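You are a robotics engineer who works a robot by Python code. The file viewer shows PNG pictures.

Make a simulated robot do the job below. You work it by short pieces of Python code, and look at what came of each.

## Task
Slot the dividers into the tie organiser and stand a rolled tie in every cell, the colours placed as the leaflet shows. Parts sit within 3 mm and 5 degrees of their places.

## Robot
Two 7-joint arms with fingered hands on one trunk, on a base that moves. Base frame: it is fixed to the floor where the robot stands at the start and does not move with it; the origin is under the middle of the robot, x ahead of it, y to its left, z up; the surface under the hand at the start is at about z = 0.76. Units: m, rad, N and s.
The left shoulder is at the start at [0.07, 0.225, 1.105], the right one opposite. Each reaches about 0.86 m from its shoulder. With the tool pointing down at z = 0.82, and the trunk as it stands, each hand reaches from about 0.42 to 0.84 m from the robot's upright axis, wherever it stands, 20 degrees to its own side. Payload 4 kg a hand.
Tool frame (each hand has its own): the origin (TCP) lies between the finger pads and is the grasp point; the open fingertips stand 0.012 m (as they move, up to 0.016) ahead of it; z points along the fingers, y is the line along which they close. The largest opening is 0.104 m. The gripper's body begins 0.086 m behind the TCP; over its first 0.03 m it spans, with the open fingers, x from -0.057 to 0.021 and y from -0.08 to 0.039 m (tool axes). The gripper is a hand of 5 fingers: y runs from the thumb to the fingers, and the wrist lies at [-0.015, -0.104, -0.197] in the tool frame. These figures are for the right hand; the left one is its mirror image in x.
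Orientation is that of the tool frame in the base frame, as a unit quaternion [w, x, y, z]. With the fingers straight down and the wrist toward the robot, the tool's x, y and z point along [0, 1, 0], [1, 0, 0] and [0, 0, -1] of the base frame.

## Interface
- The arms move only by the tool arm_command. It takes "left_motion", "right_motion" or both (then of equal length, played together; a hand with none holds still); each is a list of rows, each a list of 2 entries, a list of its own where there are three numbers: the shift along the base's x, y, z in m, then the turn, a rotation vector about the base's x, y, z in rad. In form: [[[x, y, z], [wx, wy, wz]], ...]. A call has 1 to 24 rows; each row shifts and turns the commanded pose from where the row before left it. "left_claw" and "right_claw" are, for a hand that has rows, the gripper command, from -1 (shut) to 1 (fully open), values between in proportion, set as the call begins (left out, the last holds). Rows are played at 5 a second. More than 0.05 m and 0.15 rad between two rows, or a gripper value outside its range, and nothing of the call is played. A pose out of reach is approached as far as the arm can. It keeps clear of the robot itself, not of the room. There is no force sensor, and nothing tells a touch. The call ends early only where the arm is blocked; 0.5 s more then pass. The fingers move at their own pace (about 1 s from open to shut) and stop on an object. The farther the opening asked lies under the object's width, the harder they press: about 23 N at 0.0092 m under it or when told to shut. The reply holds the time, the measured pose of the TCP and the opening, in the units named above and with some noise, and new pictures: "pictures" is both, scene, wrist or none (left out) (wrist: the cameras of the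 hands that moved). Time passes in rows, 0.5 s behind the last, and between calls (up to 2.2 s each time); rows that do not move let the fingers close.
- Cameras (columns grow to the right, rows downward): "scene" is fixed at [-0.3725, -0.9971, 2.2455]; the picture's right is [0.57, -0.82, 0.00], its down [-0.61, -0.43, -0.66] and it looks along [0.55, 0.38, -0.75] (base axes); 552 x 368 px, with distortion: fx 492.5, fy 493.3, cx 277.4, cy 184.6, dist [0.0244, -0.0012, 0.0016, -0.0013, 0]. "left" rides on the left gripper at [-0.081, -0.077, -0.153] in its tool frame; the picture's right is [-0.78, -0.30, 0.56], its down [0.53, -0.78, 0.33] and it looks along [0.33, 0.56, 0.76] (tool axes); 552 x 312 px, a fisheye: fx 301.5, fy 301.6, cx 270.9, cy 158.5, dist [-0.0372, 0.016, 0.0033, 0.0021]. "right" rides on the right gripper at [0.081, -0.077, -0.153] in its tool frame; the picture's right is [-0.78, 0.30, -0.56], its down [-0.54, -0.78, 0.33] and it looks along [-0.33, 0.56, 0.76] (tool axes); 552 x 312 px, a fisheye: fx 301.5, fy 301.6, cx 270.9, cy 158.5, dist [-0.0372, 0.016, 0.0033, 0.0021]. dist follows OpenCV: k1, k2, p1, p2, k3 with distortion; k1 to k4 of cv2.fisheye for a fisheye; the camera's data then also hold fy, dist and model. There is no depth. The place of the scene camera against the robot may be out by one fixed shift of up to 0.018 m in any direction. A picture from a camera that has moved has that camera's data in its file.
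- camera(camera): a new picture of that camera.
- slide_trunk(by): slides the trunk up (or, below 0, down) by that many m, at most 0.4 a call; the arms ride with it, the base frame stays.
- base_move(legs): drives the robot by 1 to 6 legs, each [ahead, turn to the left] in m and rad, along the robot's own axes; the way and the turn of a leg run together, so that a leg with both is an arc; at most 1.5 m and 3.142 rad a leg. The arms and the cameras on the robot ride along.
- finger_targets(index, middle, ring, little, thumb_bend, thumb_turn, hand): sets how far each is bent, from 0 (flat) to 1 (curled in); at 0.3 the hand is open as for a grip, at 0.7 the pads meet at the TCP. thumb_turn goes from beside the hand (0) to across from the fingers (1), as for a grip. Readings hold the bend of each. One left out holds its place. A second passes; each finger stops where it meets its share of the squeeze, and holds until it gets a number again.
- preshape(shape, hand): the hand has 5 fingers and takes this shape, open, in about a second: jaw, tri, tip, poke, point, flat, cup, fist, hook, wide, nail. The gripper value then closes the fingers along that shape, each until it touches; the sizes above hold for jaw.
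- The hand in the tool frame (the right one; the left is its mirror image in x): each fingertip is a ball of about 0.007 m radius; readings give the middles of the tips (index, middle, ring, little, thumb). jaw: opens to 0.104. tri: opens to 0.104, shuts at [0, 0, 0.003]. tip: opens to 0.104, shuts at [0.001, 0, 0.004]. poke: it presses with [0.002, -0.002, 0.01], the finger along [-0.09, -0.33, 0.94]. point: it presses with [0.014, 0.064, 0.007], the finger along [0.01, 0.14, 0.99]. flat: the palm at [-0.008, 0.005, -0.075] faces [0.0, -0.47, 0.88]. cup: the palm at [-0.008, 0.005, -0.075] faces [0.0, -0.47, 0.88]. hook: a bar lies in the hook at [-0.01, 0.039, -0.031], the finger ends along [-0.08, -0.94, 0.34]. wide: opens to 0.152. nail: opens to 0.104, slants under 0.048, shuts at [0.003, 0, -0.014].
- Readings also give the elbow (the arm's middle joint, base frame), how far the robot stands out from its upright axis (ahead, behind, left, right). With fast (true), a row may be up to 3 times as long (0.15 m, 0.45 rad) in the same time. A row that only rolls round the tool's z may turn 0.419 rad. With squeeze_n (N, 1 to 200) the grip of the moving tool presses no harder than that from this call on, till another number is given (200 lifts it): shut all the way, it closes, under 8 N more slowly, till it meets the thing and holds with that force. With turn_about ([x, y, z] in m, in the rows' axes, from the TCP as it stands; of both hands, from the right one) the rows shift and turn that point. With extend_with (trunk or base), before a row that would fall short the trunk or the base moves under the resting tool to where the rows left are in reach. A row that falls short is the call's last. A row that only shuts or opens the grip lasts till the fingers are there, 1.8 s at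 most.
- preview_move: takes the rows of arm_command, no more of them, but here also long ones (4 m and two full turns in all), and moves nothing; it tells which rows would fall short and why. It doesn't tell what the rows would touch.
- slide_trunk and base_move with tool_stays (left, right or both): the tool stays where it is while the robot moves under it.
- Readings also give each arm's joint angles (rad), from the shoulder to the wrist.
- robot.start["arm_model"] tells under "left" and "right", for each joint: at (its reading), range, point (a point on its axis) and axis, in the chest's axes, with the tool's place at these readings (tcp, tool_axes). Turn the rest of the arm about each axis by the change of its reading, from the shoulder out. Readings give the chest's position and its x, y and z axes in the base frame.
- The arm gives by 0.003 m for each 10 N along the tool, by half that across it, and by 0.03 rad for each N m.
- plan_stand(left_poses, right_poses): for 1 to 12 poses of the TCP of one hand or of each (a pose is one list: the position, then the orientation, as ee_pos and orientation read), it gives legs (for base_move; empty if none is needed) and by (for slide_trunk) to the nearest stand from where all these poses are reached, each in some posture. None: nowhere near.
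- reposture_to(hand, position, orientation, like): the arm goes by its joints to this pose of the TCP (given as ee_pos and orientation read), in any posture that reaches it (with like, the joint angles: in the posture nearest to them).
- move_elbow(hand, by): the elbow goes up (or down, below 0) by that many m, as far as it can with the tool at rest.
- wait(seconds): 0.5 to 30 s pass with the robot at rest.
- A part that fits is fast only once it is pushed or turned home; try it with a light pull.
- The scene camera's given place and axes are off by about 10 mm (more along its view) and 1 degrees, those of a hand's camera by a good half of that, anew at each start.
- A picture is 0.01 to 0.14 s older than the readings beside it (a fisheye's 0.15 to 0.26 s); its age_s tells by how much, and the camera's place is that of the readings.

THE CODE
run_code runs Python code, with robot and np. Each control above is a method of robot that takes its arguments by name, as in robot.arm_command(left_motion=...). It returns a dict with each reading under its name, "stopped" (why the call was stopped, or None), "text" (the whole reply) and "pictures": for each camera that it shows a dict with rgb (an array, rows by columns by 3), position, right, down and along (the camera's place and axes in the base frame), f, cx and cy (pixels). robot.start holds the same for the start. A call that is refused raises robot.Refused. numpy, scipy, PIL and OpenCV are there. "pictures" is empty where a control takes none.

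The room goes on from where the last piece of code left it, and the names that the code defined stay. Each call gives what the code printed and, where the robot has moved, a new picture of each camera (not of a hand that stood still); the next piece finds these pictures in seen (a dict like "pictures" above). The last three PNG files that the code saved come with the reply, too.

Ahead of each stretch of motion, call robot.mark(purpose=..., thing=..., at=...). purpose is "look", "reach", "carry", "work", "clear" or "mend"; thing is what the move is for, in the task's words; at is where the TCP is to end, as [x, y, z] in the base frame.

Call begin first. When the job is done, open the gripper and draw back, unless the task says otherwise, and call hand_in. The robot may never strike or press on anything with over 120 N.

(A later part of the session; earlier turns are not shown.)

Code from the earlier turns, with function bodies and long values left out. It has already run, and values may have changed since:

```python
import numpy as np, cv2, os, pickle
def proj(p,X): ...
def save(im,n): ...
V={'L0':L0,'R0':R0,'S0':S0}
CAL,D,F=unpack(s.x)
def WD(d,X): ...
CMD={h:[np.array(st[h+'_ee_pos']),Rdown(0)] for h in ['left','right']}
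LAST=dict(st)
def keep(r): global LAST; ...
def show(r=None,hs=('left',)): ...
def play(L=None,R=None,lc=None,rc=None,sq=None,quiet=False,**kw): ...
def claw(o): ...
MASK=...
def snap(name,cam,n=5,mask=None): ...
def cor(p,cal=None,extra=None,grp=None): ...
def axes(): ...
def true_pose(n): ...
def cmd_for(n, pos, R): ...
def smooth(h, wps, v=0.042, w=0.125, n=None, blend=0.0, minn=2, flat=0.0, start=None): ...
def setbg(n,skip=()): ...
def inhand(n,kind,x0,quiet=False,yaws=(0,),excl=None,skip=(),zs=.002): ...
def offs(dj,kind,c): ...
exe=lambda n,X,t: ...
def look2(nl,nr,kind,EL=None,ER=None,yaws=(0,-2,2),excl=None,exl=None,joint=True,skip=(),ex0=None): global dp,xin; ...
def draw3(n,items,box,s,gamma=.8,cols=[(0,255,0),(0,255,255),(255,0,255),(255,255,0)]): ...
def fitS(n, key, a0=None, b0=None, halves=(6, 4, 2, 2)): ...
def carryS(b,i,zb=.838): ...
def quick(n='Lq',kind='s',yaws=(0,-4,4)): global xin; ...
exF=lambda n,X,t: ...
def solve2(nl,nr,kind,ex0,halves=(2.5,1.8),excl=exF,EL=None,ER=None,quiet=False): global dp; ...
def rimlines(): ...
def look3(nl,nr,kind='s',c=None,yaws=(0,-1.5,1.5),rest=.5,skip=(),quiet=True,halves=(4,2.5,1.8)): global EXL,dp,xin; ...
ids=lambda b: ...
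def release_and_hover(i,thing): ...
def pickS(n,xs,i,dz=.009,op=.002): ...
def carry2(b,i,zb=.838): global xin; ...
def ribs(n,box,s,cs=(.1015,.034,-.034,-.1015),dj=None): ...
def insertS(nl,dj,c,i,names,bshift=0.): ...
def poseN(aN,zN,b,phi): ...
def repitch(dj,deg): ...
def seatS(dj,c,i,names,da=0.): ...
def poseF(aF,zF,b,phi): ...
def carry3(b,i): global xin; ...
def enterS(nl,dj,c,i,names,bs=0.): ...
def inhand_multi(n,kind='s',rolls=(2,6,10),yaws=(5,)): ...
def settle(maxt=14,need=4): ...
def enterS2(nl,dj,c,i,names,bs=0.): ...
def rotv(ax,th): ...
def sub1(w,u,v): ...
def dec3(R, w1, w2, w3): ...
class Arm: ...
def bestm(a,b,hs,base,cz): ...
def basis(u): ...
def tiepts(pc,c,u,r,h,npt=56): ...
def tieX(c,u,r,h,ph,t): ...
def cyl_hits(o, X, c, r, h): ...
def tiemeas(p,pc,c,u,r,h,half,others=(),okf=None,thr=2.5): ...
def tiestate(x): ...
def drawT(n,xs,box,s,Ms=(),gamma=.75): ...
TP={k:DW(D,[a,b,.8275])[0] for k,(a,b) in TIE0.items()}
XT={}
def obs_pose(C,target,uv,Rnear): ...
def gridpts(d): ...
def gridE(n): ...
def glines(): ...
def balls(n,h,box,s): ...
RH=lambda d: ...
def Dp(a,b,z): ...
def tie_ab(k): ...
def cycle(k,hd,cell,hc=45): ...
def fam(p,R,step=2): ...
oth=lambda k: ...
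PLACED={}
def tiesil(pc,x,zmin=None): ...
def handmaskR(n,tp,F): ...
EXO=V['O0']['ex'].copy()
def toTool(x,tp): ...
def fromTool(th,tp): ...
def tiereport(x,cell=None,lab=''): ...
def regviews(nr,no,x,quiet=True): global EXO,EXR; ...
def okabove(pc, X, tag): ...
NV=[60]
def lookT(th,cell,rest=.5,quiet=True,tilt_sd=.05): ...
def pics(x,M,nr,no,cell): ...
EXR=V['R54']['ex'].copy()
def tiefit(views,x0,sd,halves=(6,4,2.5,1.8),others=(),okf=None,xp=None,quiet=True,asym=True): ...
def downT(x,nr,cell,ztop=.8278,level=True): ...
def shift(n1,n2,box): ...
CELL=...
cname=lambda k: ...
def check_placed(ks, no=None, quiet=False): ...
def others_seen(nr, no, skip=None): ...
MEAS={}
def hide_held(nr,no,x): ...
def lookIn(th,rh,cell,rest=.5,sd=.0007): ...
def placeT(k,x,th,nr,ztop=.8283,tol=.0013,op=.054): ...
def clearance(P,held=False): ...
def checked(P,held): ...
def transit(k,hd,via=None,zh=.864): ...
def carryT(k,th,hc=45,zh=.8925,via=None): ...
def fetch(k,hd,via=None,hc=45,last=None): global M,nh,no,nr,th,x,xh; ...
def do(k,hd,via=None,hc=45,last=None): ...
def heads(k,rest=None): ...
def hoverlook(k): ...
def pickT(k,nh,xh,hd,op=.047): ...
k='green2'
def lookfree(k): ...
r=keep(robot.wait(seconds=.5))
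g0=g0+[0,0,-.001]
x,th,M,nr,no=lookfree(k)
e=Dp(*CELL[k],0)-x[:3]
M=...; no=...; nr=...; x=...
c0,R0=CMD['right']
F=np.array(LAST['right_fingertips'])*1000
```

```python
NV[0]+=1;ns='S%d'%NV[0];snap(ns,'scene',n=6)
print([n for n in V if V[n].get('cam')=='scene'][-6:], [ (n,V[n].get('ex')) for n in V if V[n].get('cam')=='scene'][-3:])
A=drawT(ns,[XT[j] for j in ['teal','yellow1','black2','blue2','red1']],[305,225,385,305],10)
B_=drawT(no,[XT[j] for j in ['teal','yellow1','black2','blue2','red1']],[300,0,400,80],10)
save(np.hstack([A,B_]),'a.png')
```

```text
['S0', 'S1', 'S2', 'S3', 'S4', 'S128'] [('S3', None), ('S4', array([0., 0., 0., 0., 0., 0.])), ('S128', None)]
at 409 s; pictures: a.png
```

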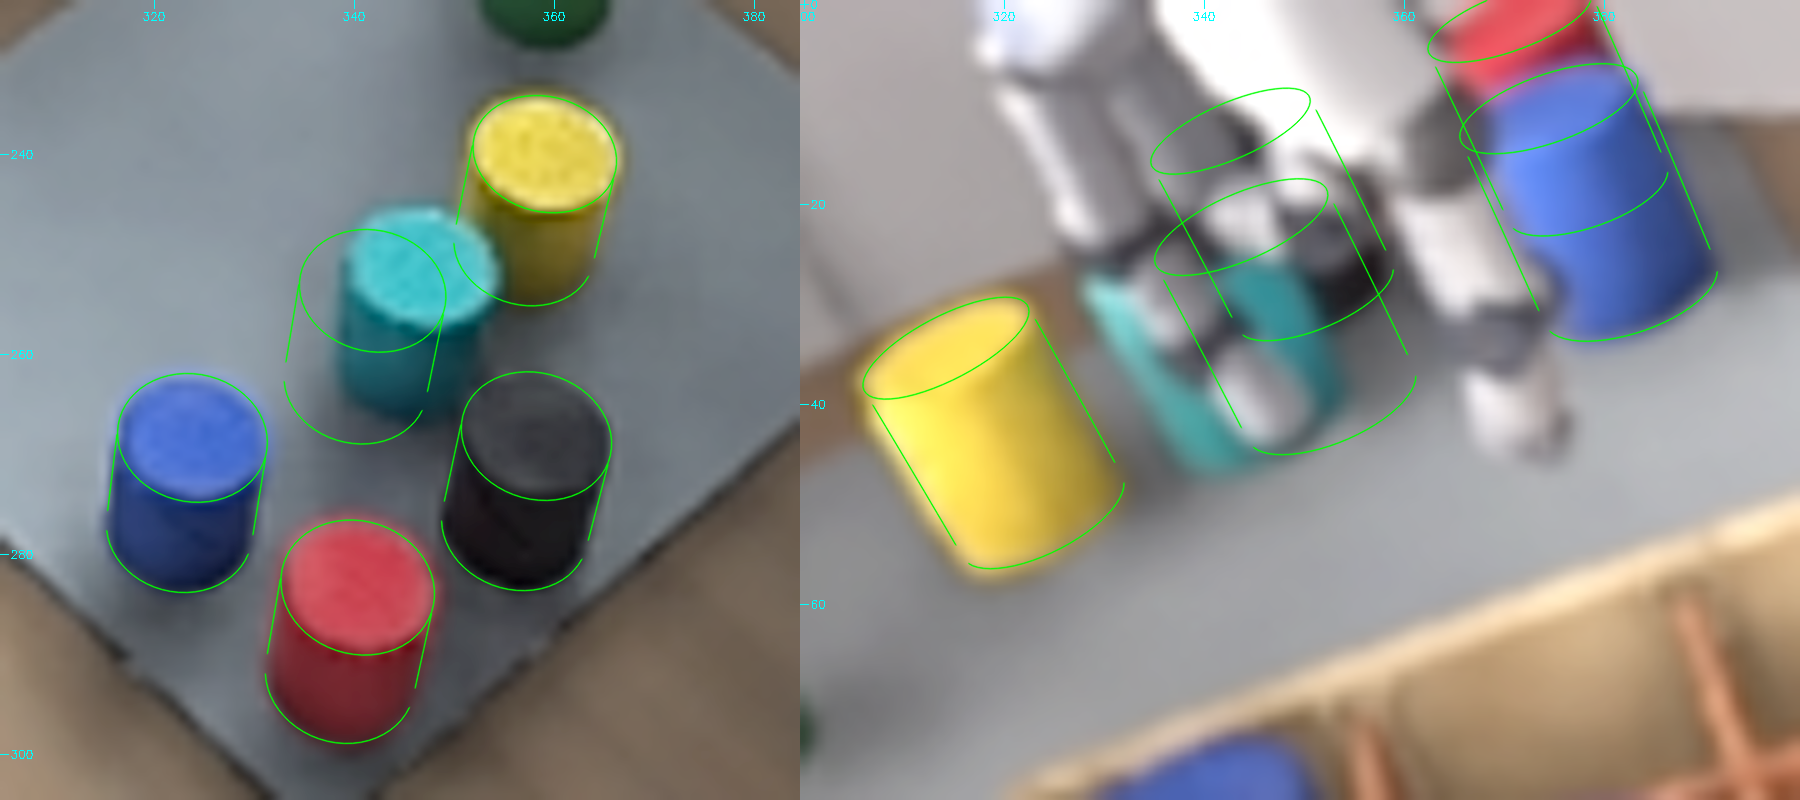

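```python
from scipy.optimize import least_squares
pc=cor(V[ns]);s=least_squares(lambda v:proj(pc,np.r_[v,.8285])[0]-np.array([346.9,251.1]),XT['teal'][:2]);x0=XT['teal'].copy();x0[:2]=s.x
V[ns]['tmask']=np.zeros(V[ns]['rgb'].shape[:2],bool)
xt,Mt,g,_=tiefit([ns],x0,[.004,.004,1e-4,1e-4,1e-4,1e-4,1e-4],halves=(2.5,1.8),others=oth('teal'))
print(WD(D,[x0[:3],xt[:3],XT['teal'][:3]]),g)
XT['teal']=xt.copy();TP['teal']=xt[:3].copy();heads('teal')
save(np.hstack([drawT(ns,[xt],[305,225,385,305],10,[Mt]),drawT(no,[xt],[300,0,400,80],10)]),'a.png')
```

```text
[[ 0.0616 -0.419   0.8285]
 [ 0.0602 -0.4191  0.8285]
 [ 0.0409 -0.4139  0.8285]] [100]
teal -45:15mm/0.83 -30:5mm/0.85 -15:-4mm/0.82 0:-9mm/0.82 15:-7mm/0.86 30:0mm/0.86 45:4mm/0.72
at 409 s; pictures: a.png
```

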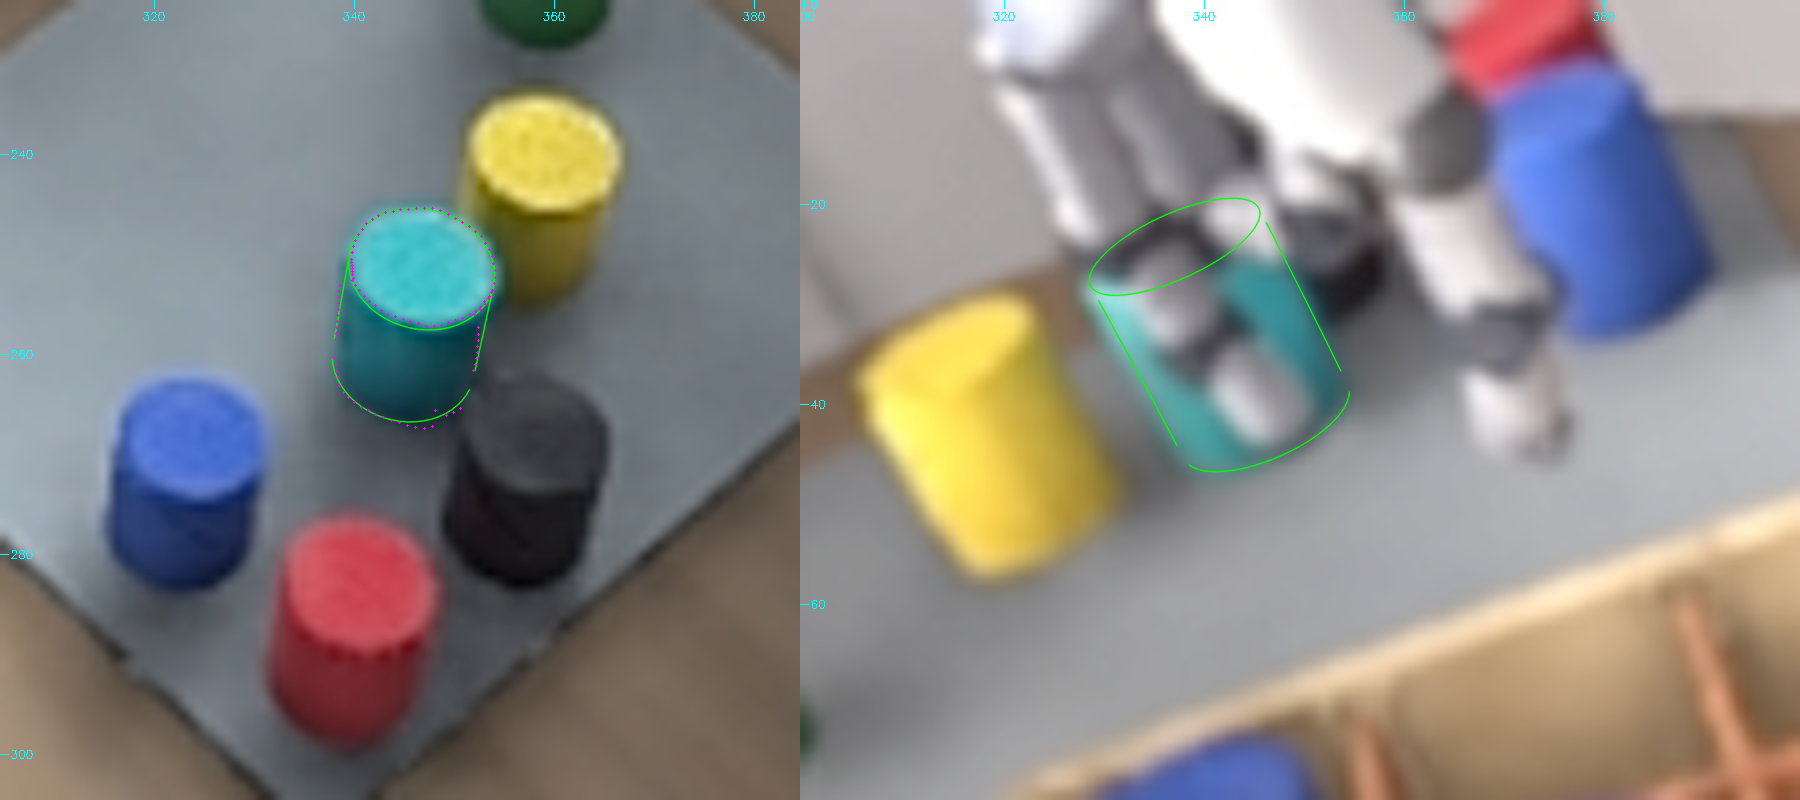

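```python
ZGT=.8262
def pickT(k,nh,xh,hd,op=.044):
    want=np.r_[xh[:2],ZGT];pg,Rg=cmd_for(nh,want,RH(hd));pg=want+.3*(pg-want)
    play(R=smooth('right',[(pg,Rg)],n=5),rc=claw(.064))
    NV[0]+=1;n='R%d'%NV[0];snap(n,'right',n=5,mask='Rg');V[n]['tmask']=MASK['Rg'];V[n]['ex']=np.r_[0,0,0,0,0,.0009]
    x,M,g,cv_=tiefit([n],np.r_[xh[:3],0,0,xh[5:]],[.004,.004,1e-4,1e-4,1e-4,.0002,.0003],others=oth(k),halves=(4,2.5,1.8))
    t0=toTool(x,true_pose(n))[0];print('before closing',(t0*1000).round(1),g)
    if .0016<abs(t0[0])<.006 and g[0]>30:
        pg=pg+.8*Rg[:,0]*t0[0];play(R=[(pg,Rg)])
    if t0[2]>0: pg=pg-[0,0,min(t0[2]+.0005,.002)]
    play(R=[(pg,Rg)],rc=claw(op),sq=200)
    F=np.array(LAST['right_fingertips'])*1000;print('tips',F[0],F[4],'sep',round(F[0][1]-F[4][1],1))
    NV[0]+=1;n='R%d'%NV[0];snap(n,'right',n=3,mask='Rg');V[n]['tmask']=MASK['Rg'];V[n]['ex']=np.r_[0,0,0,0,0,.0009]
    x,M,g,cv_=tiefit([n],np.r_[xh[:3],0,0,xh[5:]],[.004,.004,1e-4,.01,.01,.0002,.0003],others=oth(k),halves=(4,2.5,1.8))
    th=toTool(x,true_pose(n));print('in hand',(th[0]*1000).round(1),g)
    ok=56<F[0][1]-F[4][1]<67 and abs(th[0][0])<.004 and -.0055<th[0][2]<.0005
    return th,ok,(n,x,M)
k='teal';hd=-45;R=RH(hd);a,b=tie_ab(k);hov=Dp(a,b,.864);c0,R0=CMD['right'];d=hov-c0;d[2]=0;d/=np.linalg.norm(d)
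P=smooth('right',[(np.r_[(hov-.02*d)[:2],.885],R),(hov,R)],v=.045,w=.14,blend=.5,flat=.3);checked(P,False)
robot.mark(purpose='mend',thing=cname(k),at=Dp(a,b,.826).tolist())
play(R=P,rc=claw(.054));keep(robot.wait(seconds=.5))
nh,xh,Mh=hoverlook(k)
assert np.linalg.norm(xh[:2]-XT[k][:2])<.006 and sum(len(m[1]) for m in Mh)>35
th,ok,info=pickT(k,nh,xh,hd)
save(np.hstack([drawT(nh,[xh],[170,150,330,290],4,[Mh]),drawT(info[0],[info[1]],[180,140,340,280],4,[info[2]])]),'b.png');print(ok)
```

```text
rows 9 clear of leaflet, left hand (np.float64(0.152), np.float64(0.211)) every row is in reach
right D [ 0.0594 -0.4212  0.8641] err mm [-1.3 -1.9  0.1] rot mrad [3. 5. 4.] open 0.0528 q [ 0.89  1.66 -1.09  1.66  1.   -1.1   1.24] stopped None t 411.2
teal vs map [-1.4  1.2 -0. ] r,h [25.3 57.6] [85] dz 1.5
right D [ 0.059  -0.4199  0.8259] err mm [-0.5 -2.   0. ] rot mrad [3. 3. 3.] open 0.0641 q [ 0.84  1.64 -1.14  1.65  0.94 -1.02  1.32] stopped None t 413.1
before closing [ 0.9 -0.3  0.4] [68]
right D [ 0.059  -0.42    0.8256] err mm [-0.5 -2.1  0.6] rot mrad [2. 5. 4.] open 0.0448 q [ 0.84  1.64 -1.14  1.65  0.94 -1.02  1.32] stopped None t 414.4
tips [ 0.6 26.3  4. ] [ -0.2 -32.7   2.7] sep 59.0
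in hand [ 0.8 -2.6  0.1] [64]
True
at 414 s; pictures: scene, right, b.png
```

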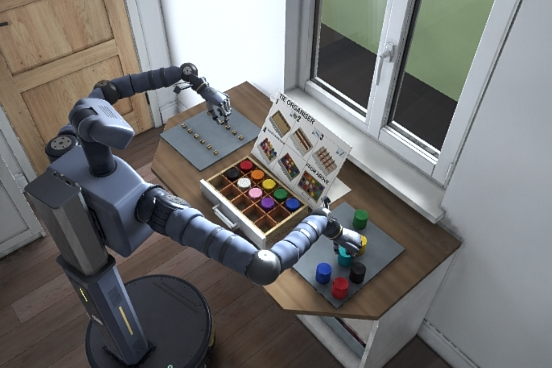

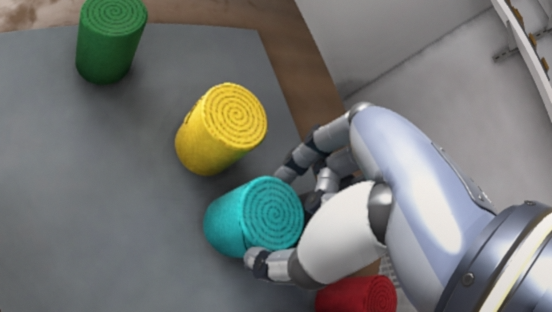

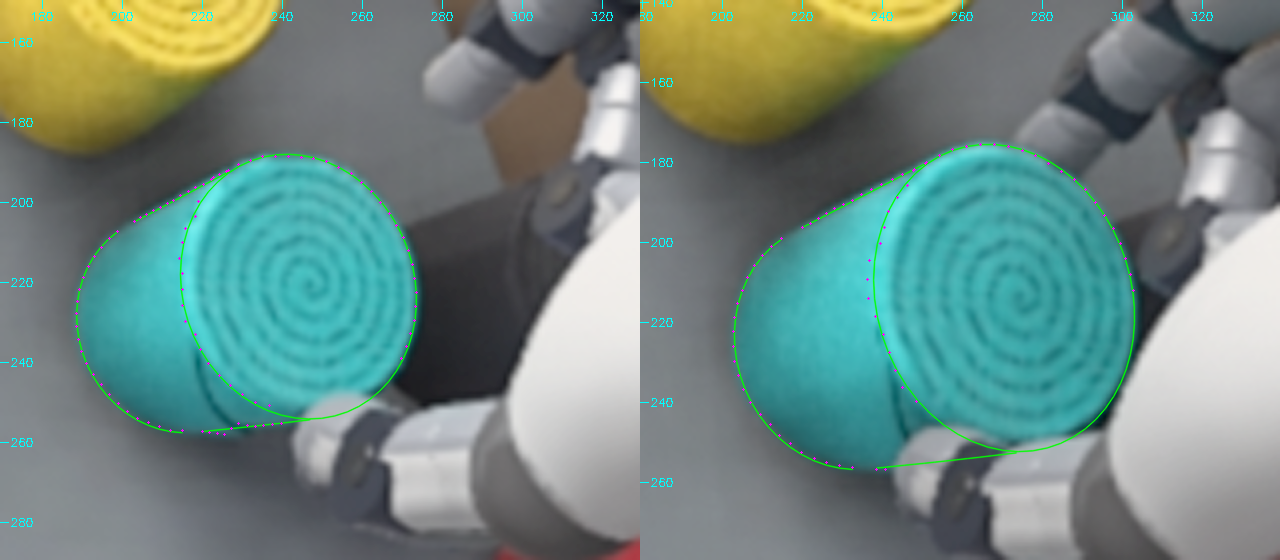

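```python
for i in range(2):
    r=keep(robot.wait(seconds=.5));F=np.array(LAST['right_fingertips'])*1000;print('tips',F[0],F[4],'sep',round(F[0][1]-F[4][1],1),[ (k_,v) for k_,v in LAST.items() if k_.startswith('right') and ('open' in k_ or 'bend' in k_ or 'finger' in k_ and 'tips' not in k_)])
NV[0]+=1;n='R%d'%NV[0];snap(n,'right',n=6,mask='Rg');V[n]['tmask']=MASK['Rg'];V[n]['ex']=np.r_[0,0,0,0,0,.0009]
x,M,g,cv_=tiefit([n],info[1],[.004,.004,1e-4,.01,.01,.0002,.0003],others=oth(k),halves=(4,2.5,1.8));th=toTool(x,true_pose(n));print((th[0]*1000).round(1),th[1].round(3),x[5:])
save(drawT(n,[x],[190,140,340,290],7),'a.png')
```

```text
tips [ 0.6 26.3  4. ] [  0.  -34.7   2.7] sep 61.0 [('right_opening', 0.0462), ('right_bend', [0.54, 0.98, 1.0, 1.0, 0.51, 1.0])]
tips [-0.3 28.5  3.8] [ -0.4 -34.1   2.8] sep 62.6 [('right_opening', 0.0455), ('right_bend', [0.54, 0.98, 0.99, 1.0, 0.51, 1.0])]
[ 0.4 -2.9  0.1] [ 0.001 -0.005 -1.   ] [0.0255 0.0576]
at 415 s; pictures: scene, a.png
```

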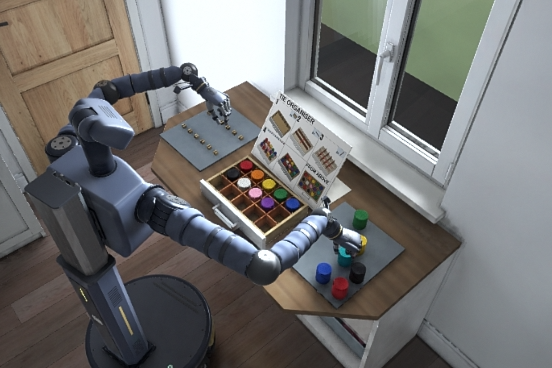

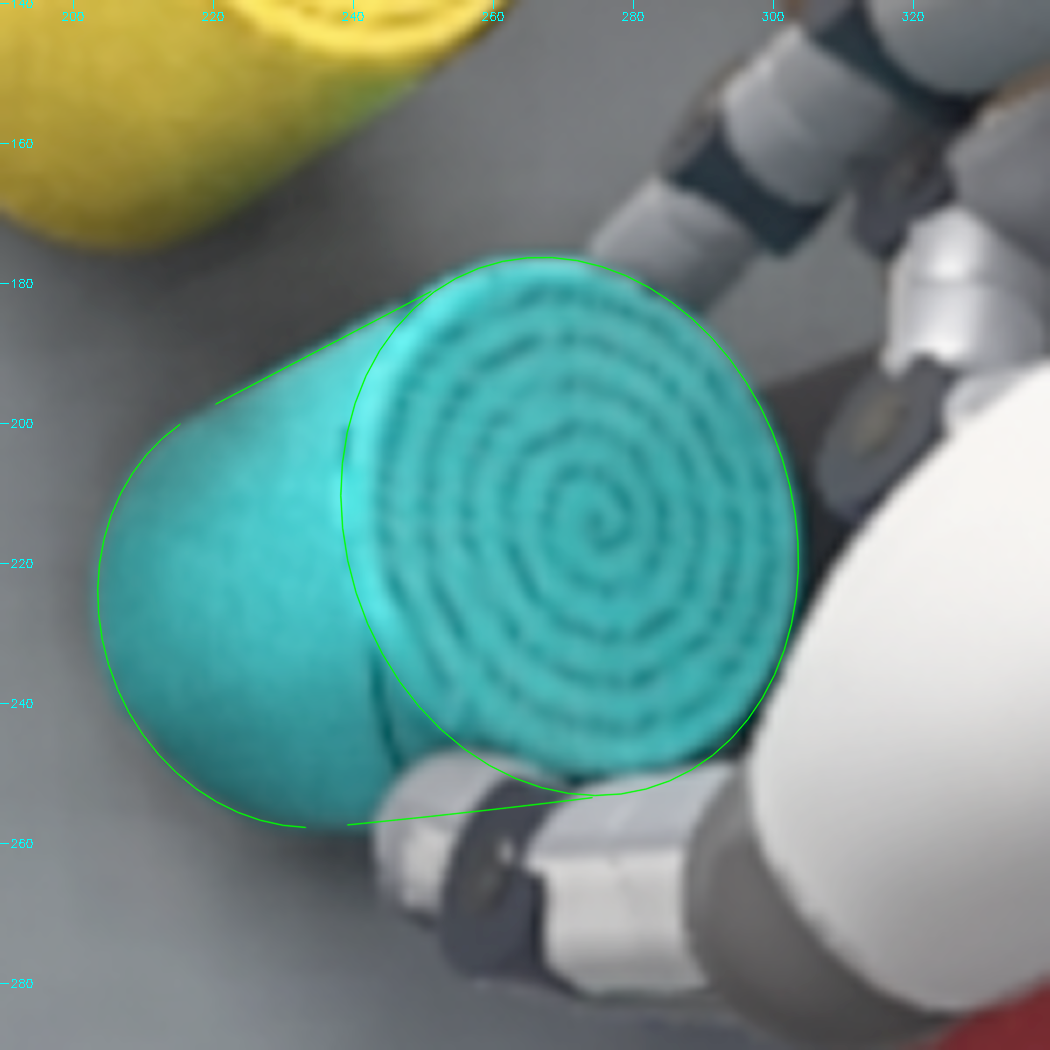

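```python
def finish(k,hc,via=None):
    global x,th,M,nr,no
    carryT(k,th,hc=hc,via=via)
    x,th,M,nr,no=lookT(th,CELL[k]);pics(x,M,nr,no,CELL[k]);hide_held(nr,no,x);others_seen(nr,no)
    print(LAST['right_fingertips'][0],LAST['right_fingertips'][4])
    T=WD(D,[x[:3]])[0]
    if not(np.abs(T[:2]-CELL[k]).max()<.006 and -.0055<th[0][2]<.002 and np.hypot(x[3],x[4])<.07): print('STOP at hover');return
    import shutil;shutil.copy('a.png','c.png')
    x2,ok=placeT(k,x,th,nr);print('released',ok)
finish('teal',-45)
```

```text
rows 12 clear of leaflet, left hand (np.float64(0.142), np.float64(0.203)) every row is in reach
right D [-0.0002 -0.1372  0.8947] err mm [-0.9  1.5  2.2] rot mrad [-1.  2.  2.] open 0.0458 q [ 1.04  1.2  -1.02  2.24  0.83 -1.95  1.83] stopped None t 418.2
tie top [ -0.7   3.  898.8] bottom [ -0.    1.2 840.8] tilt 1.9
  in hand [ 3.4 -5.7 -4. ] [ 0.9 -2. ] r,h [25.1 58. ] good [61, 56] exR [ 4.1 -1.2  5.5  0.2 -0.3 -0.8] exO [ 3.1 -1.4 -0.3 -0.3  1.5 -0. ]
   placed pink [ -0.8  -1.6 828.6] r 25.6 [41, 49]
   placed purple [  1.   -0.7 828.7] r 25.3 [40, 53]
   placed yellow2 [ -0.5  -1.4 828.7] r 25.4 [47, 51]
   placed green2 [ -0.2  -1.3 828.4] r 25.2 [39, 45]
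   placed blue1 [  0.6   0.5 828.5] r 25.2 [40, 48]
[-0.0008, 0.0267, 0.0034] [-0.0004, -0.0341, 0.0028]
right D [ 0.0007 -0.1412  0.8259] err mm [-0.9  0.3  4.1] rot mrad [-1. -2. -4.] open 0.0455 q [ 0.94  1.22 -1.14  2.19  0.73 -1.77  1.91] stopped None t 420.5
rigid top [  0.    0.3 829.5] bottom [  0.4   0.  771.5] tilt 0.4
fit   top [ -0.4  -0.2 829.1] bottom [ -0.1  -0.5 771.1] tilt 0.4
  in hand [ 2.8 -5.6 -3.7] good [27, 14] exR [ 1.5 -0.7  4.2 -0.9 -0.7 -0.2]
right D [ 0.0001 -0.1407  0.8244] err mm [-1.4  0.9  2.6] rot mrad [ 1.  0. -6.] open 0.0509 q [ 0.94  1.22 -1.14  2.19  0.73 -1.77  1.91] stopped None t 423.1
tips [-0.4 27.3  3.5] [  1.3 -38.3   3.6] sep 65.6
rigid top [ -0.6   0.8 828.6] bottom [ -0.4   0.5 770.6] tilt 0.3
fit   top [ -1.5   0.4 828.6] bottom [ -1.3   0.1 770.7] tilt 0.3
  in hand [ 2.5 -6.1 -4.1] good [29, 23] exR [-1.3 -3.   6.2  0.7 -1.2 -1.3]
released False
at 423 s; pictures: scene, right, c.png, a.png
```

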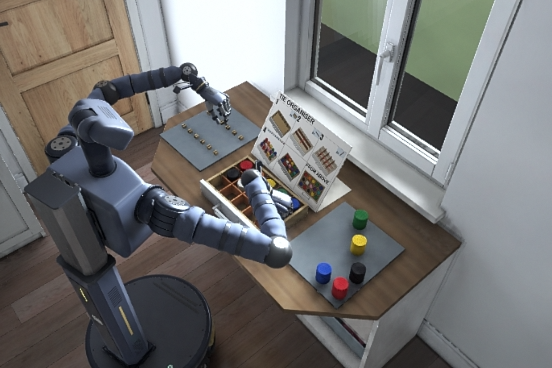

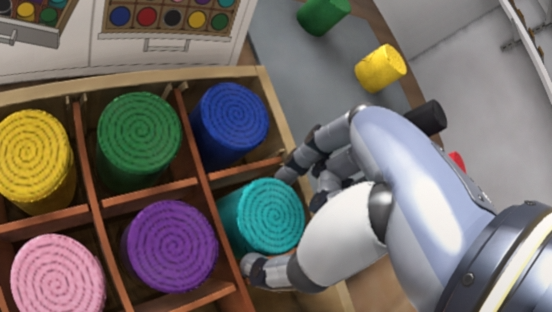

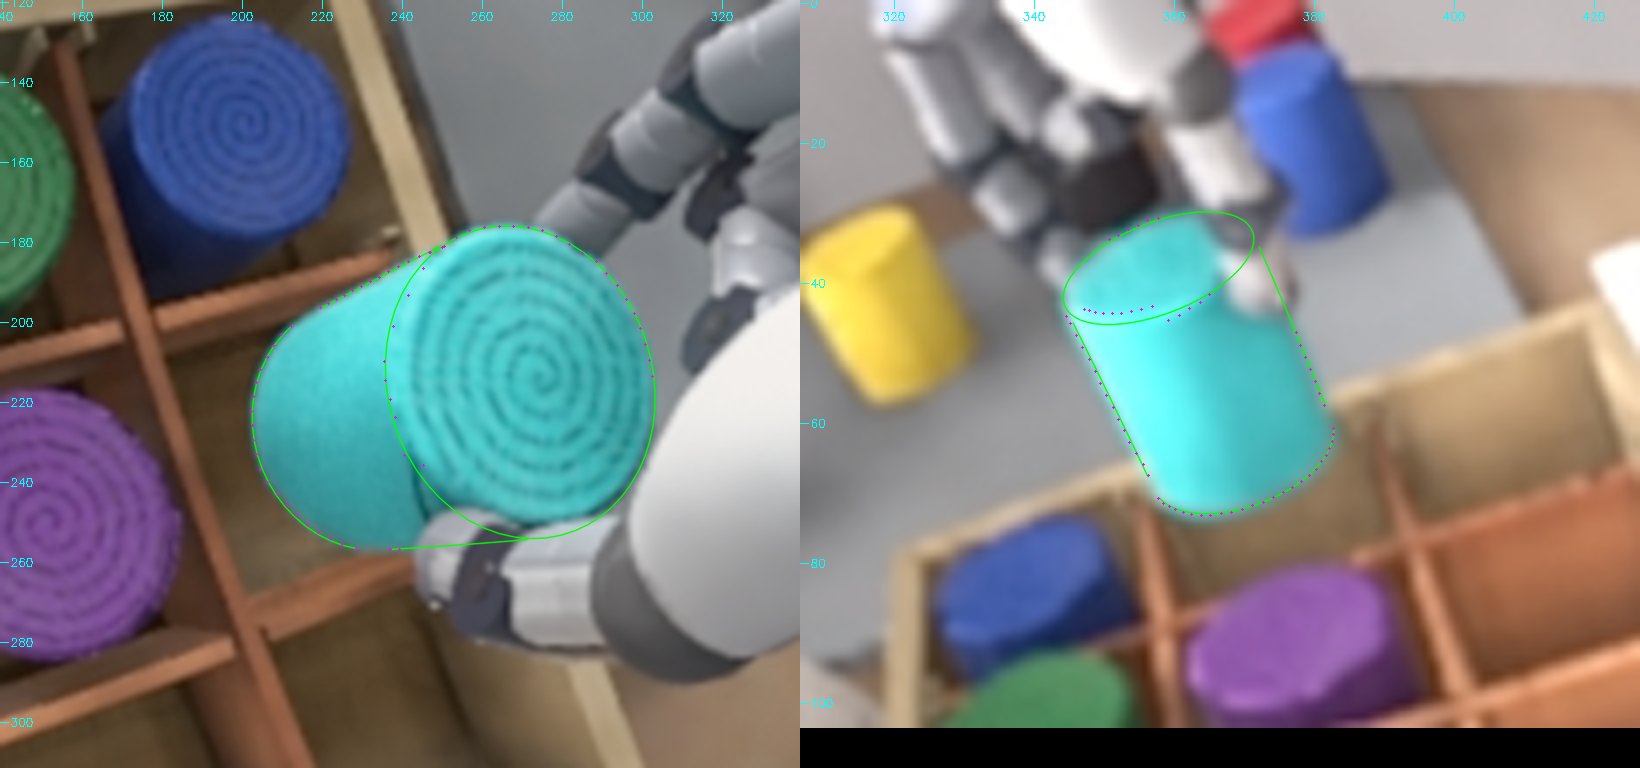

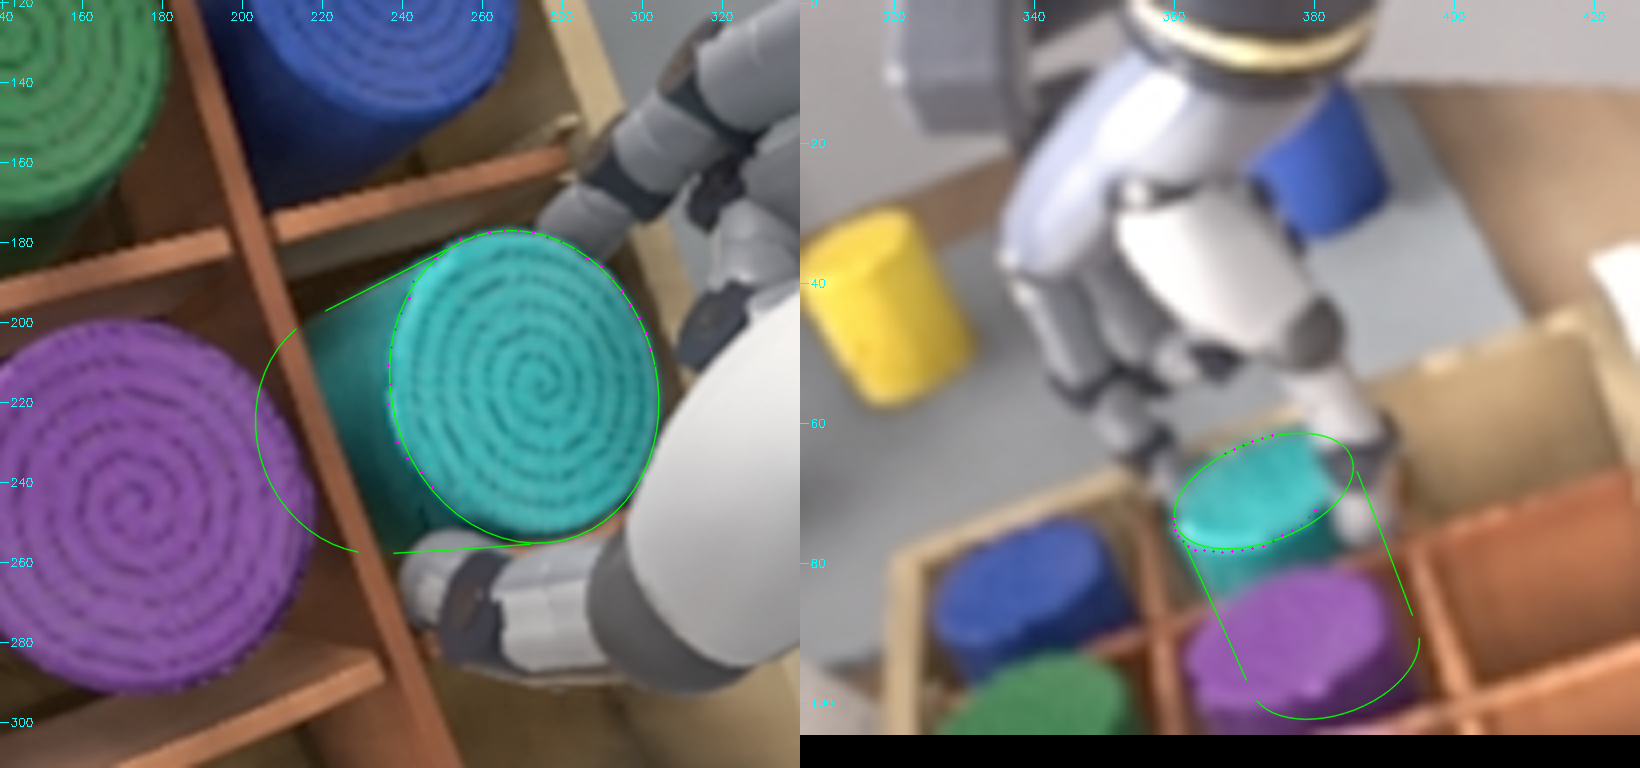

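```python
def lookT(th,cell,rest=.5,quiet=True,tilt_sd=.04):
    if rest: keep(robot.wait(seconds=rest))
    NV[0]+=1;nr,no='R%d'%NV[0],'O%d'%NV[0]
    snap(nr,'right',n=5,mask='Rg');snap(no,'left',n=5,mask='Lo');V[nr]['tmask']=MASK['Rg'];V[nr]['ex']=EXR.copy();V[no]['ex']=EXO.copy()
    x=fromTool(th,true_pose(nr));regviews(nr,no,x,quiet);tp=true_pose(nr);x=fromTool(th,tp);x[5:]=.0254,.0576
    x,M,g,cv_=tiefit([nr,no],x,[.002,.002,.001,tilt_sd,tilt_sd,.00012,.0002],halves=(5,3,2,1.8),okf=okabove,quiet=quiet)
    th=toTool(x,tp);tiereport(x,cell,'tie');print('  in hand',(th[0]*1000).round(1),np.degrees(th[1][:2]).round(1),'r,h',(x[5:]*1000).round(1),'good',g,'exR',(EXR*1000).round(1),'exO',(EXO*1000).round(1))
    assert g[0]>=30,'tie not seen in the hand'
    return x,th,M,nr,no
heads('blue2')
do('blue2',-45,hc=-45,last='teal')
```

```text
blue2 -45:19mm/0.48 -30:30mm/0.51 -15:41mm/0.50 0:49mm/0.52 15:39mm/0.52 30:28mm/0.58 45:17mm/0.64
  rows 10 clear of leaflet, left hand (np.float64(0.131), np.float64(0.212)) every row is in reach
right D [-0.0483 -0.4152  0.8643] err mm [-0.8 -1.4  0.3] rot mrad [-1.  2.  2.] open 0.054 q [ 0.91  1.99 -1.28  2.02  0.96 -0.96  1.44] stopped None t 425.6
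   placed teal [-1.8  0.1] r 25.4 [51]
blue2 vs map [-0.2  1.1 -0. ] r,h [25.4 57.5] [79] dz 0.5
right D [-0.0496 -0.4129  0.8264] err mm [-1.6 -0.4  0.4] rot mrad [-1. -1. -1.] open 0.064 q [ 0.88  1.94 -1.37  2.    0.84 -0.9   1.55] stopped None t 427.5
before closing [-0.4  0.2 -0. ] [59]
right D [-0.0494 -0.4132  0.826 ] err mm [-1.4 -0.7  0. ] rot mrad [-1. -1. -1.] open 0.0444 q [ 0.88  1.94 -1.37  2.    0.84 -0.9   1.55] stopped None t 429.0
tips [ 0.5 28.5  3.9] [ -0.5 -32.3   2.6] sep 60.8
in hand [ 0.2 -1.8 -0.5] [62]
  rows 20 clear of leaflet, left hand (np.float64(0.206), np.float64(0.066)) every row is in reach
right D [-0.0675  0.133   0.8932] err mm [ 0.1 -0.6  0.7] rot mrad [ 1.  2. -4.] open 0.0465 q [ 1.92  0.26 -1.96  1.99  1.48 -1.75  2.69] stopped None t 433.9
tie top [  0.4   1.1 895. ] bottom [ -0.7   1.3 837.5] tilt 1.1
  in hand [ 0.8 -1.6 -0.7] [0.2 1. ] r,h [25.5 57.5] good [63, 56] exR [-4.7  3.  -2.3  0.   1.4  1.2] exO [-0.8 -1.5 -3.3  1.1  3.8  0.6]
   placed white [ -0.   -0.9 828.4] r 25.4 [32, 45]
   placed red2 [  0.3   0.4 828.3] r 25.2 [41, 42]
   placed yellow2 [ -0.2  -2.6 828.6] r 25.6 [51, 41]
   placed green2 [  0.7  -3.3 828.6] r 25.4 [43, 37]
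   placed orange [ -0.7  -2.  828.3] r 25.3 [39, 38]
   placed blue1 [  0.9  -2.9 828.6] r 25.3 [36, 43]
   placed black1 [ -0.2   0.5 828.4] r 25.6 [41, 37]
[0.0005, 0.0285, 0.0039] [-0.0005, -0.0323, 0.0026]
right D [-0.0662  0.1301  0.8269] err mm [ 0.7 -2.4  1.2] rot mrad [ 1.  2. -4.] open 0.0465 q [ 1.79  0.22 -2.06  1.96  1.36 -1.68  2.76] stopped None t 436.2
rigid top [ -0.3  -1.4 828.7] bottom [ -1.6  -1.2 771.2] tilt 1.3
fit   top [ -0.4  -1.5 828.8] bottom [ -1.7  -1.3 771.3] tilt 1.3
  in hand [ 0.6 -1.5 -0.8] good [29] exR [-3.7  7.7 -3.8 -0.1  1.2  1.7]
right D [-0.0664  0.1332  0.8258] err mm [-0.1 -0.5  0.6] rot mrad [ 0.  0. -4.] open 0.0465 q [ 1.79  0.22 -2.06  1.96  1.36 -1.68  2.76] stopped None t 437.7
  nudged [1.  1.4 0. ] -0.5
right D [-0.0658  0.1339  0.8244] err mm [ 0.6  0.1 -0.8] rot mrad [ 1.  2. -4.] open 0.052 q [ 1.79  0.22 -2.06  1.96  1.36 -1.68  2.76] stopped None t 439.0
tips [ 0.1 32.3  4.1] [  0.7 -35.    3.5] sep 67.3
rigid top [  0.2   0.3 828. ] bottom [ -1.3   0.7 770.5] tilt 1.5
fit   top [  0.1  -0.3 828.8] bottom [ -1.4   0.  771.3] tilt 1.5
  in hand [ 0.2 -1.2 -1.6] good [25] exR [-1.1  8.2 -1.9 -0.1  1.1  2.2]
released True
at 439 s; pictures: scene, right, b.png, c.png, a.png
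```

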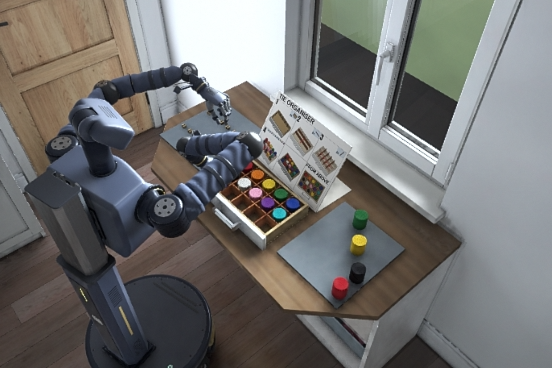

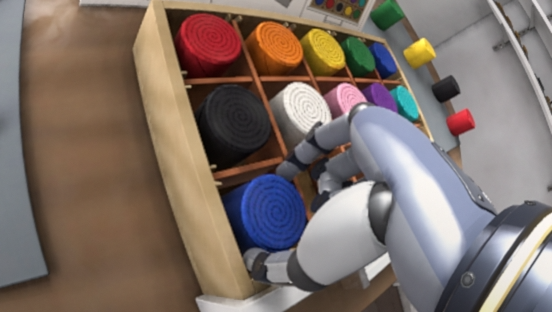

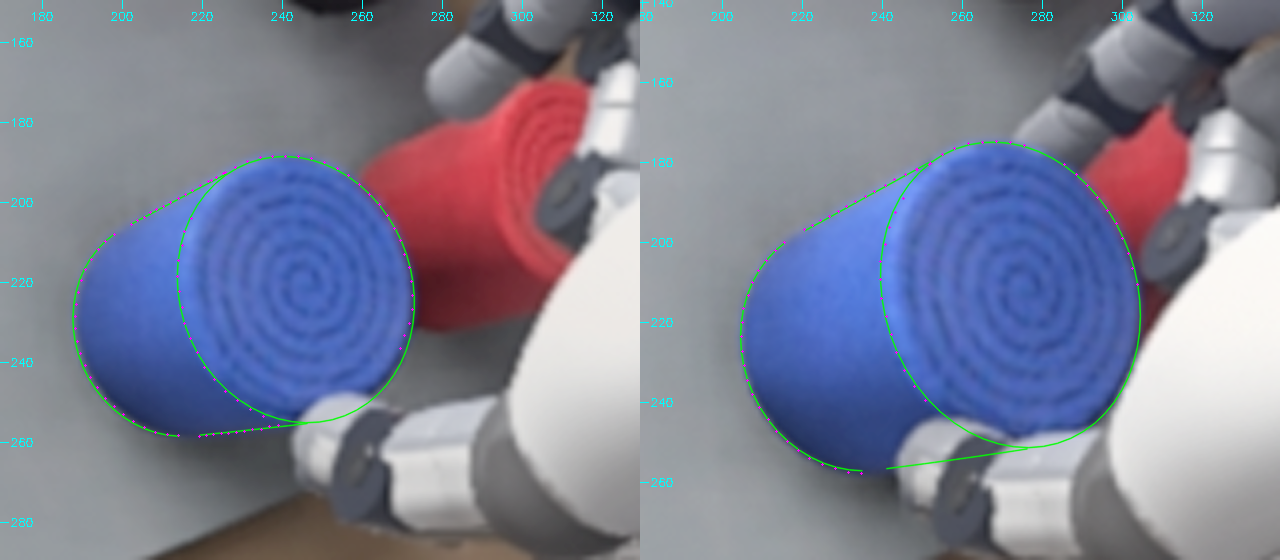

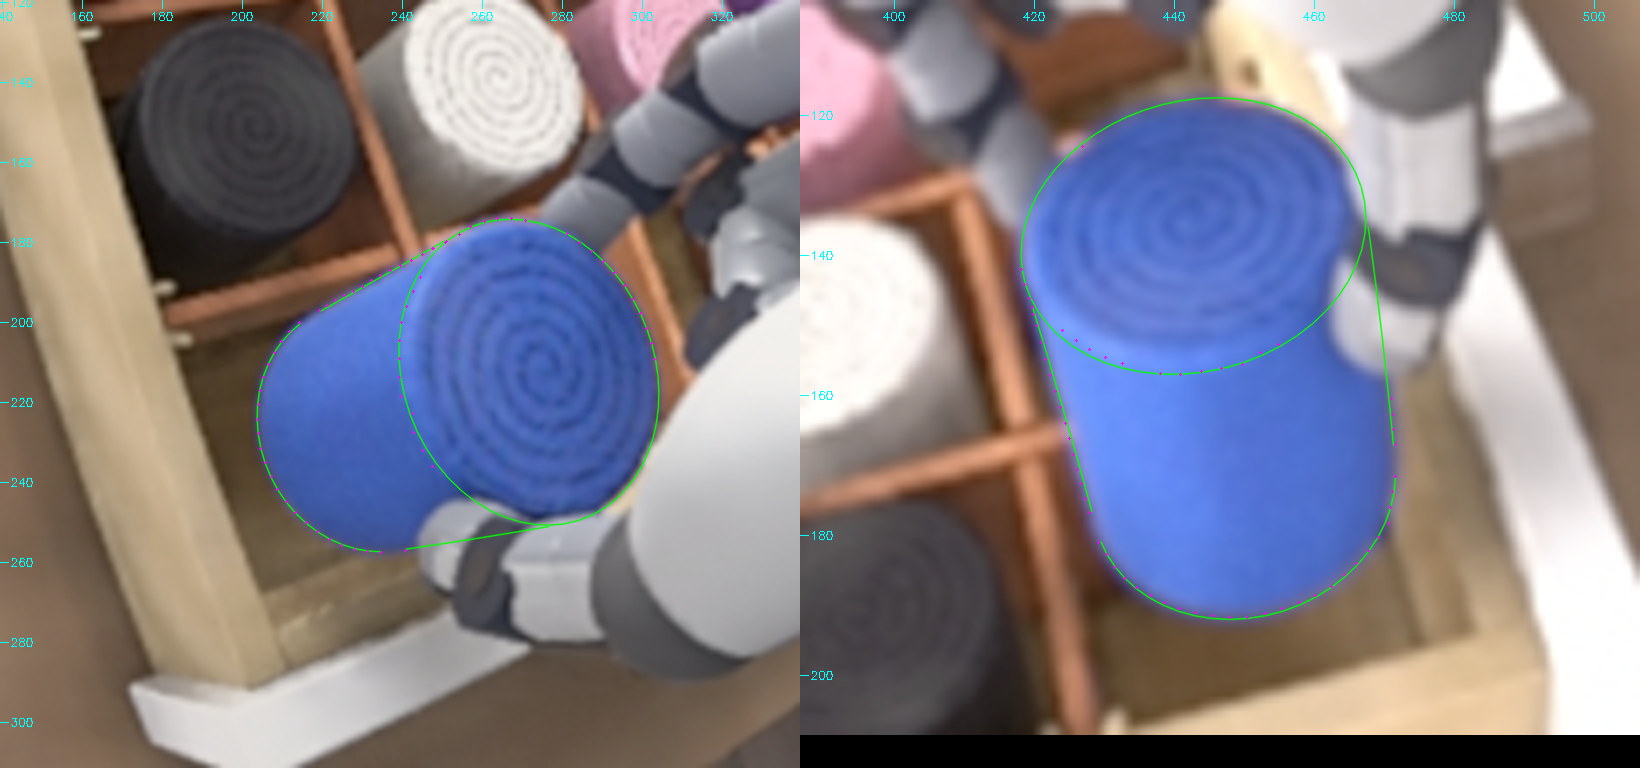

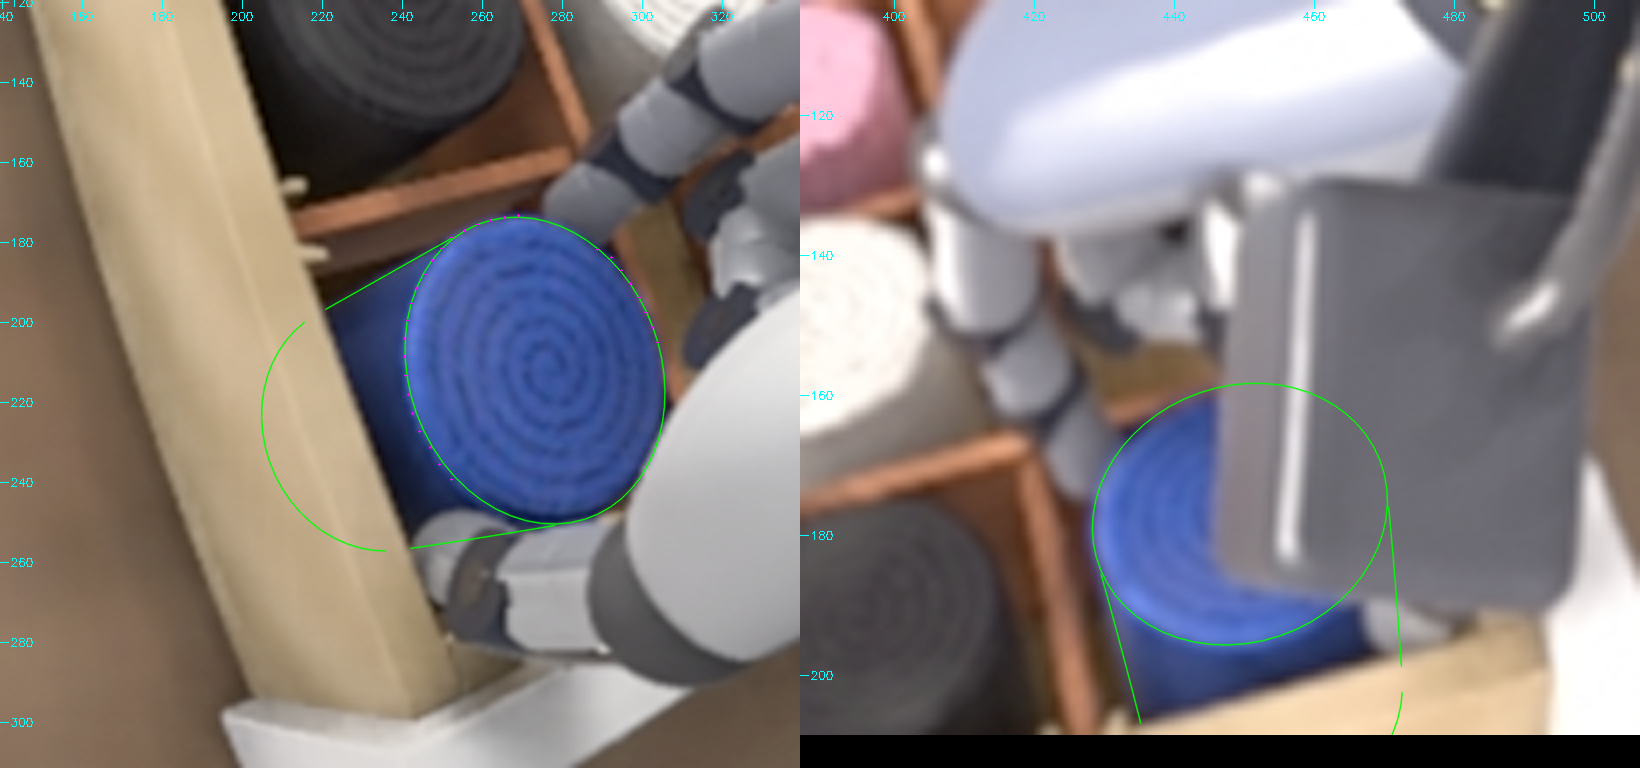

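```python
for j in ['white','red2','yellow2','green2','orange','blue1','black1']: MEAS[j].pop()   # grazing view, poorly registered
heads('red1')
do('red1',45,hc=45,last='blue2')
```

```text
red1 -45:29mm/0.56 -30:19mm/0.52 -15:12mm/0.53 0:10mm/0.53 15:12mm/0.58 30:20mm/0.65 45:29mm/0.54
  rows 20 clear of leaflet, left hand (np.float64(0.194), np.float64(0.069)) every row is in reach
right D [-0.0492 -0.4914  0.8625] err mm [-1.3 -1.3 -1.5] rot mrad [-2. -4. -0.] open 0.0542 q [ 2.07  1.86 -1.98  1.13  2.04 -1.37 -1.3 ] stopped None t 443.6
   placed blue2 [ 0.6 -0.1] r 25.5 [49]
red1 vs map [-1.1  0.4  0. ] r,h [25.7 57.6] [80] dz -1.8
right D [-0.0511 -0.4904  0.8266] err mm [-1.9 -0.4  0.3] rot mrad [-4. -6. -5.] open 0.0648 q [ 2.07  1.86 -2.11  1.11  2.11 -1.28 -1.37] stopped None t 445.5
before closing [-1.5  0.5 -0.8] [52]
right D [-0.0508 -0.4907  0.8261] err mm [-1.7 -0.7 -0.2] rot mrad [-4. -6. -5.] open 0.0456 q [ 2.07  1.86 -2.11  1.11  2.11 -1.28 -1.37] stopped None t 447.0
tips [-0.5 29.3  4.4] [ -0.7 -32.2   3.1] sep 61.5
in hand [-1.3 -1.5 -1.4] [57]
  rows 20 clear of leaflet, left hand (np.float64(0.208), np.float64(0.14)) every row is in reach
right D [-0.0667  0.0701  0.8937] err mm [ 2.  -0.2  1.2] rot mrad [-3. -1. -3.] open 0.0462 q [ 1.87  1.04 -1.96  2.37  1.05 -0.95  0.98] stopped None t 451.7
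tie top [  0.4   1.5 895. ] bottom [  0.    1.6 837.5] tilt 0.4
  in hand [-0.7 -1.4 -1.5] [-0.5  0.4] r,h [25.5 57.6] good [61, 61] exR [ 3.1 -0.8  2.2 -1.4  0.1  0.8] exO [-2.   0.4 -0.9  1.1  3.3 -0.5]
   placed green2 [  0.8  -2.4 828.5] r 25.3 [28, 43]
   placed blue2 [  0.6  -0.6 827.9] r 25.5 [38, 48]
[-0.0005, 0.0293, 0.0044] [-0.0007, -0.0322, 0.0031]
right D [-0.0679  0.0687  0.8275] err mm [1.  0.2 1.7] rot mrad [-4. -3. -3.] open 0.0463 q [ 1.67  1.01 -2.01  2.33  0.76 -0.88  1.08] stopped None t 453.8
rigid top [ -2.    0.3 829.9] bottom [ -2.3   0.1 772.3] tilt 0.4
fit   top [ -1.1   0.3 829.2] bottom [ -1.4   0.1 771.6] tilt 0.4
  in hand [-1.3 -0.8 -0.8] good [26, 15] exR [-2.8 -0.7  1.4 -1.6  0.6  0.4]
right D [-0.0677  0.0688  0.8279] err mm [1.2 0.3 2.1] rot mrad [-4. -3. -3.] open 0.0512 q [ 1.67  1.01 -2.01  2.33  0.76 -0.88  1.08] stopped None t 455.6
tips [-0.2 32.8  3.9] [ -0.1 -32.6   2.8] sep 65.4
rigid top [ -1.9   0.2 830.7] bottom [ -2.1  -0.1 773.1] tilt 0.4
fit   top [ -1.7   0.8 830.5] bottom [ -1.9   0.5 773. ] tilt 0.4
  in hand [-0.4 -0.8 -1.3] good [24, 10] exR [-4.3 -0.7 -0.1 -2.1  0.7  1. ]
released False
at 456 s; pictures: scene, right, b.png, c.png, a.png
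```

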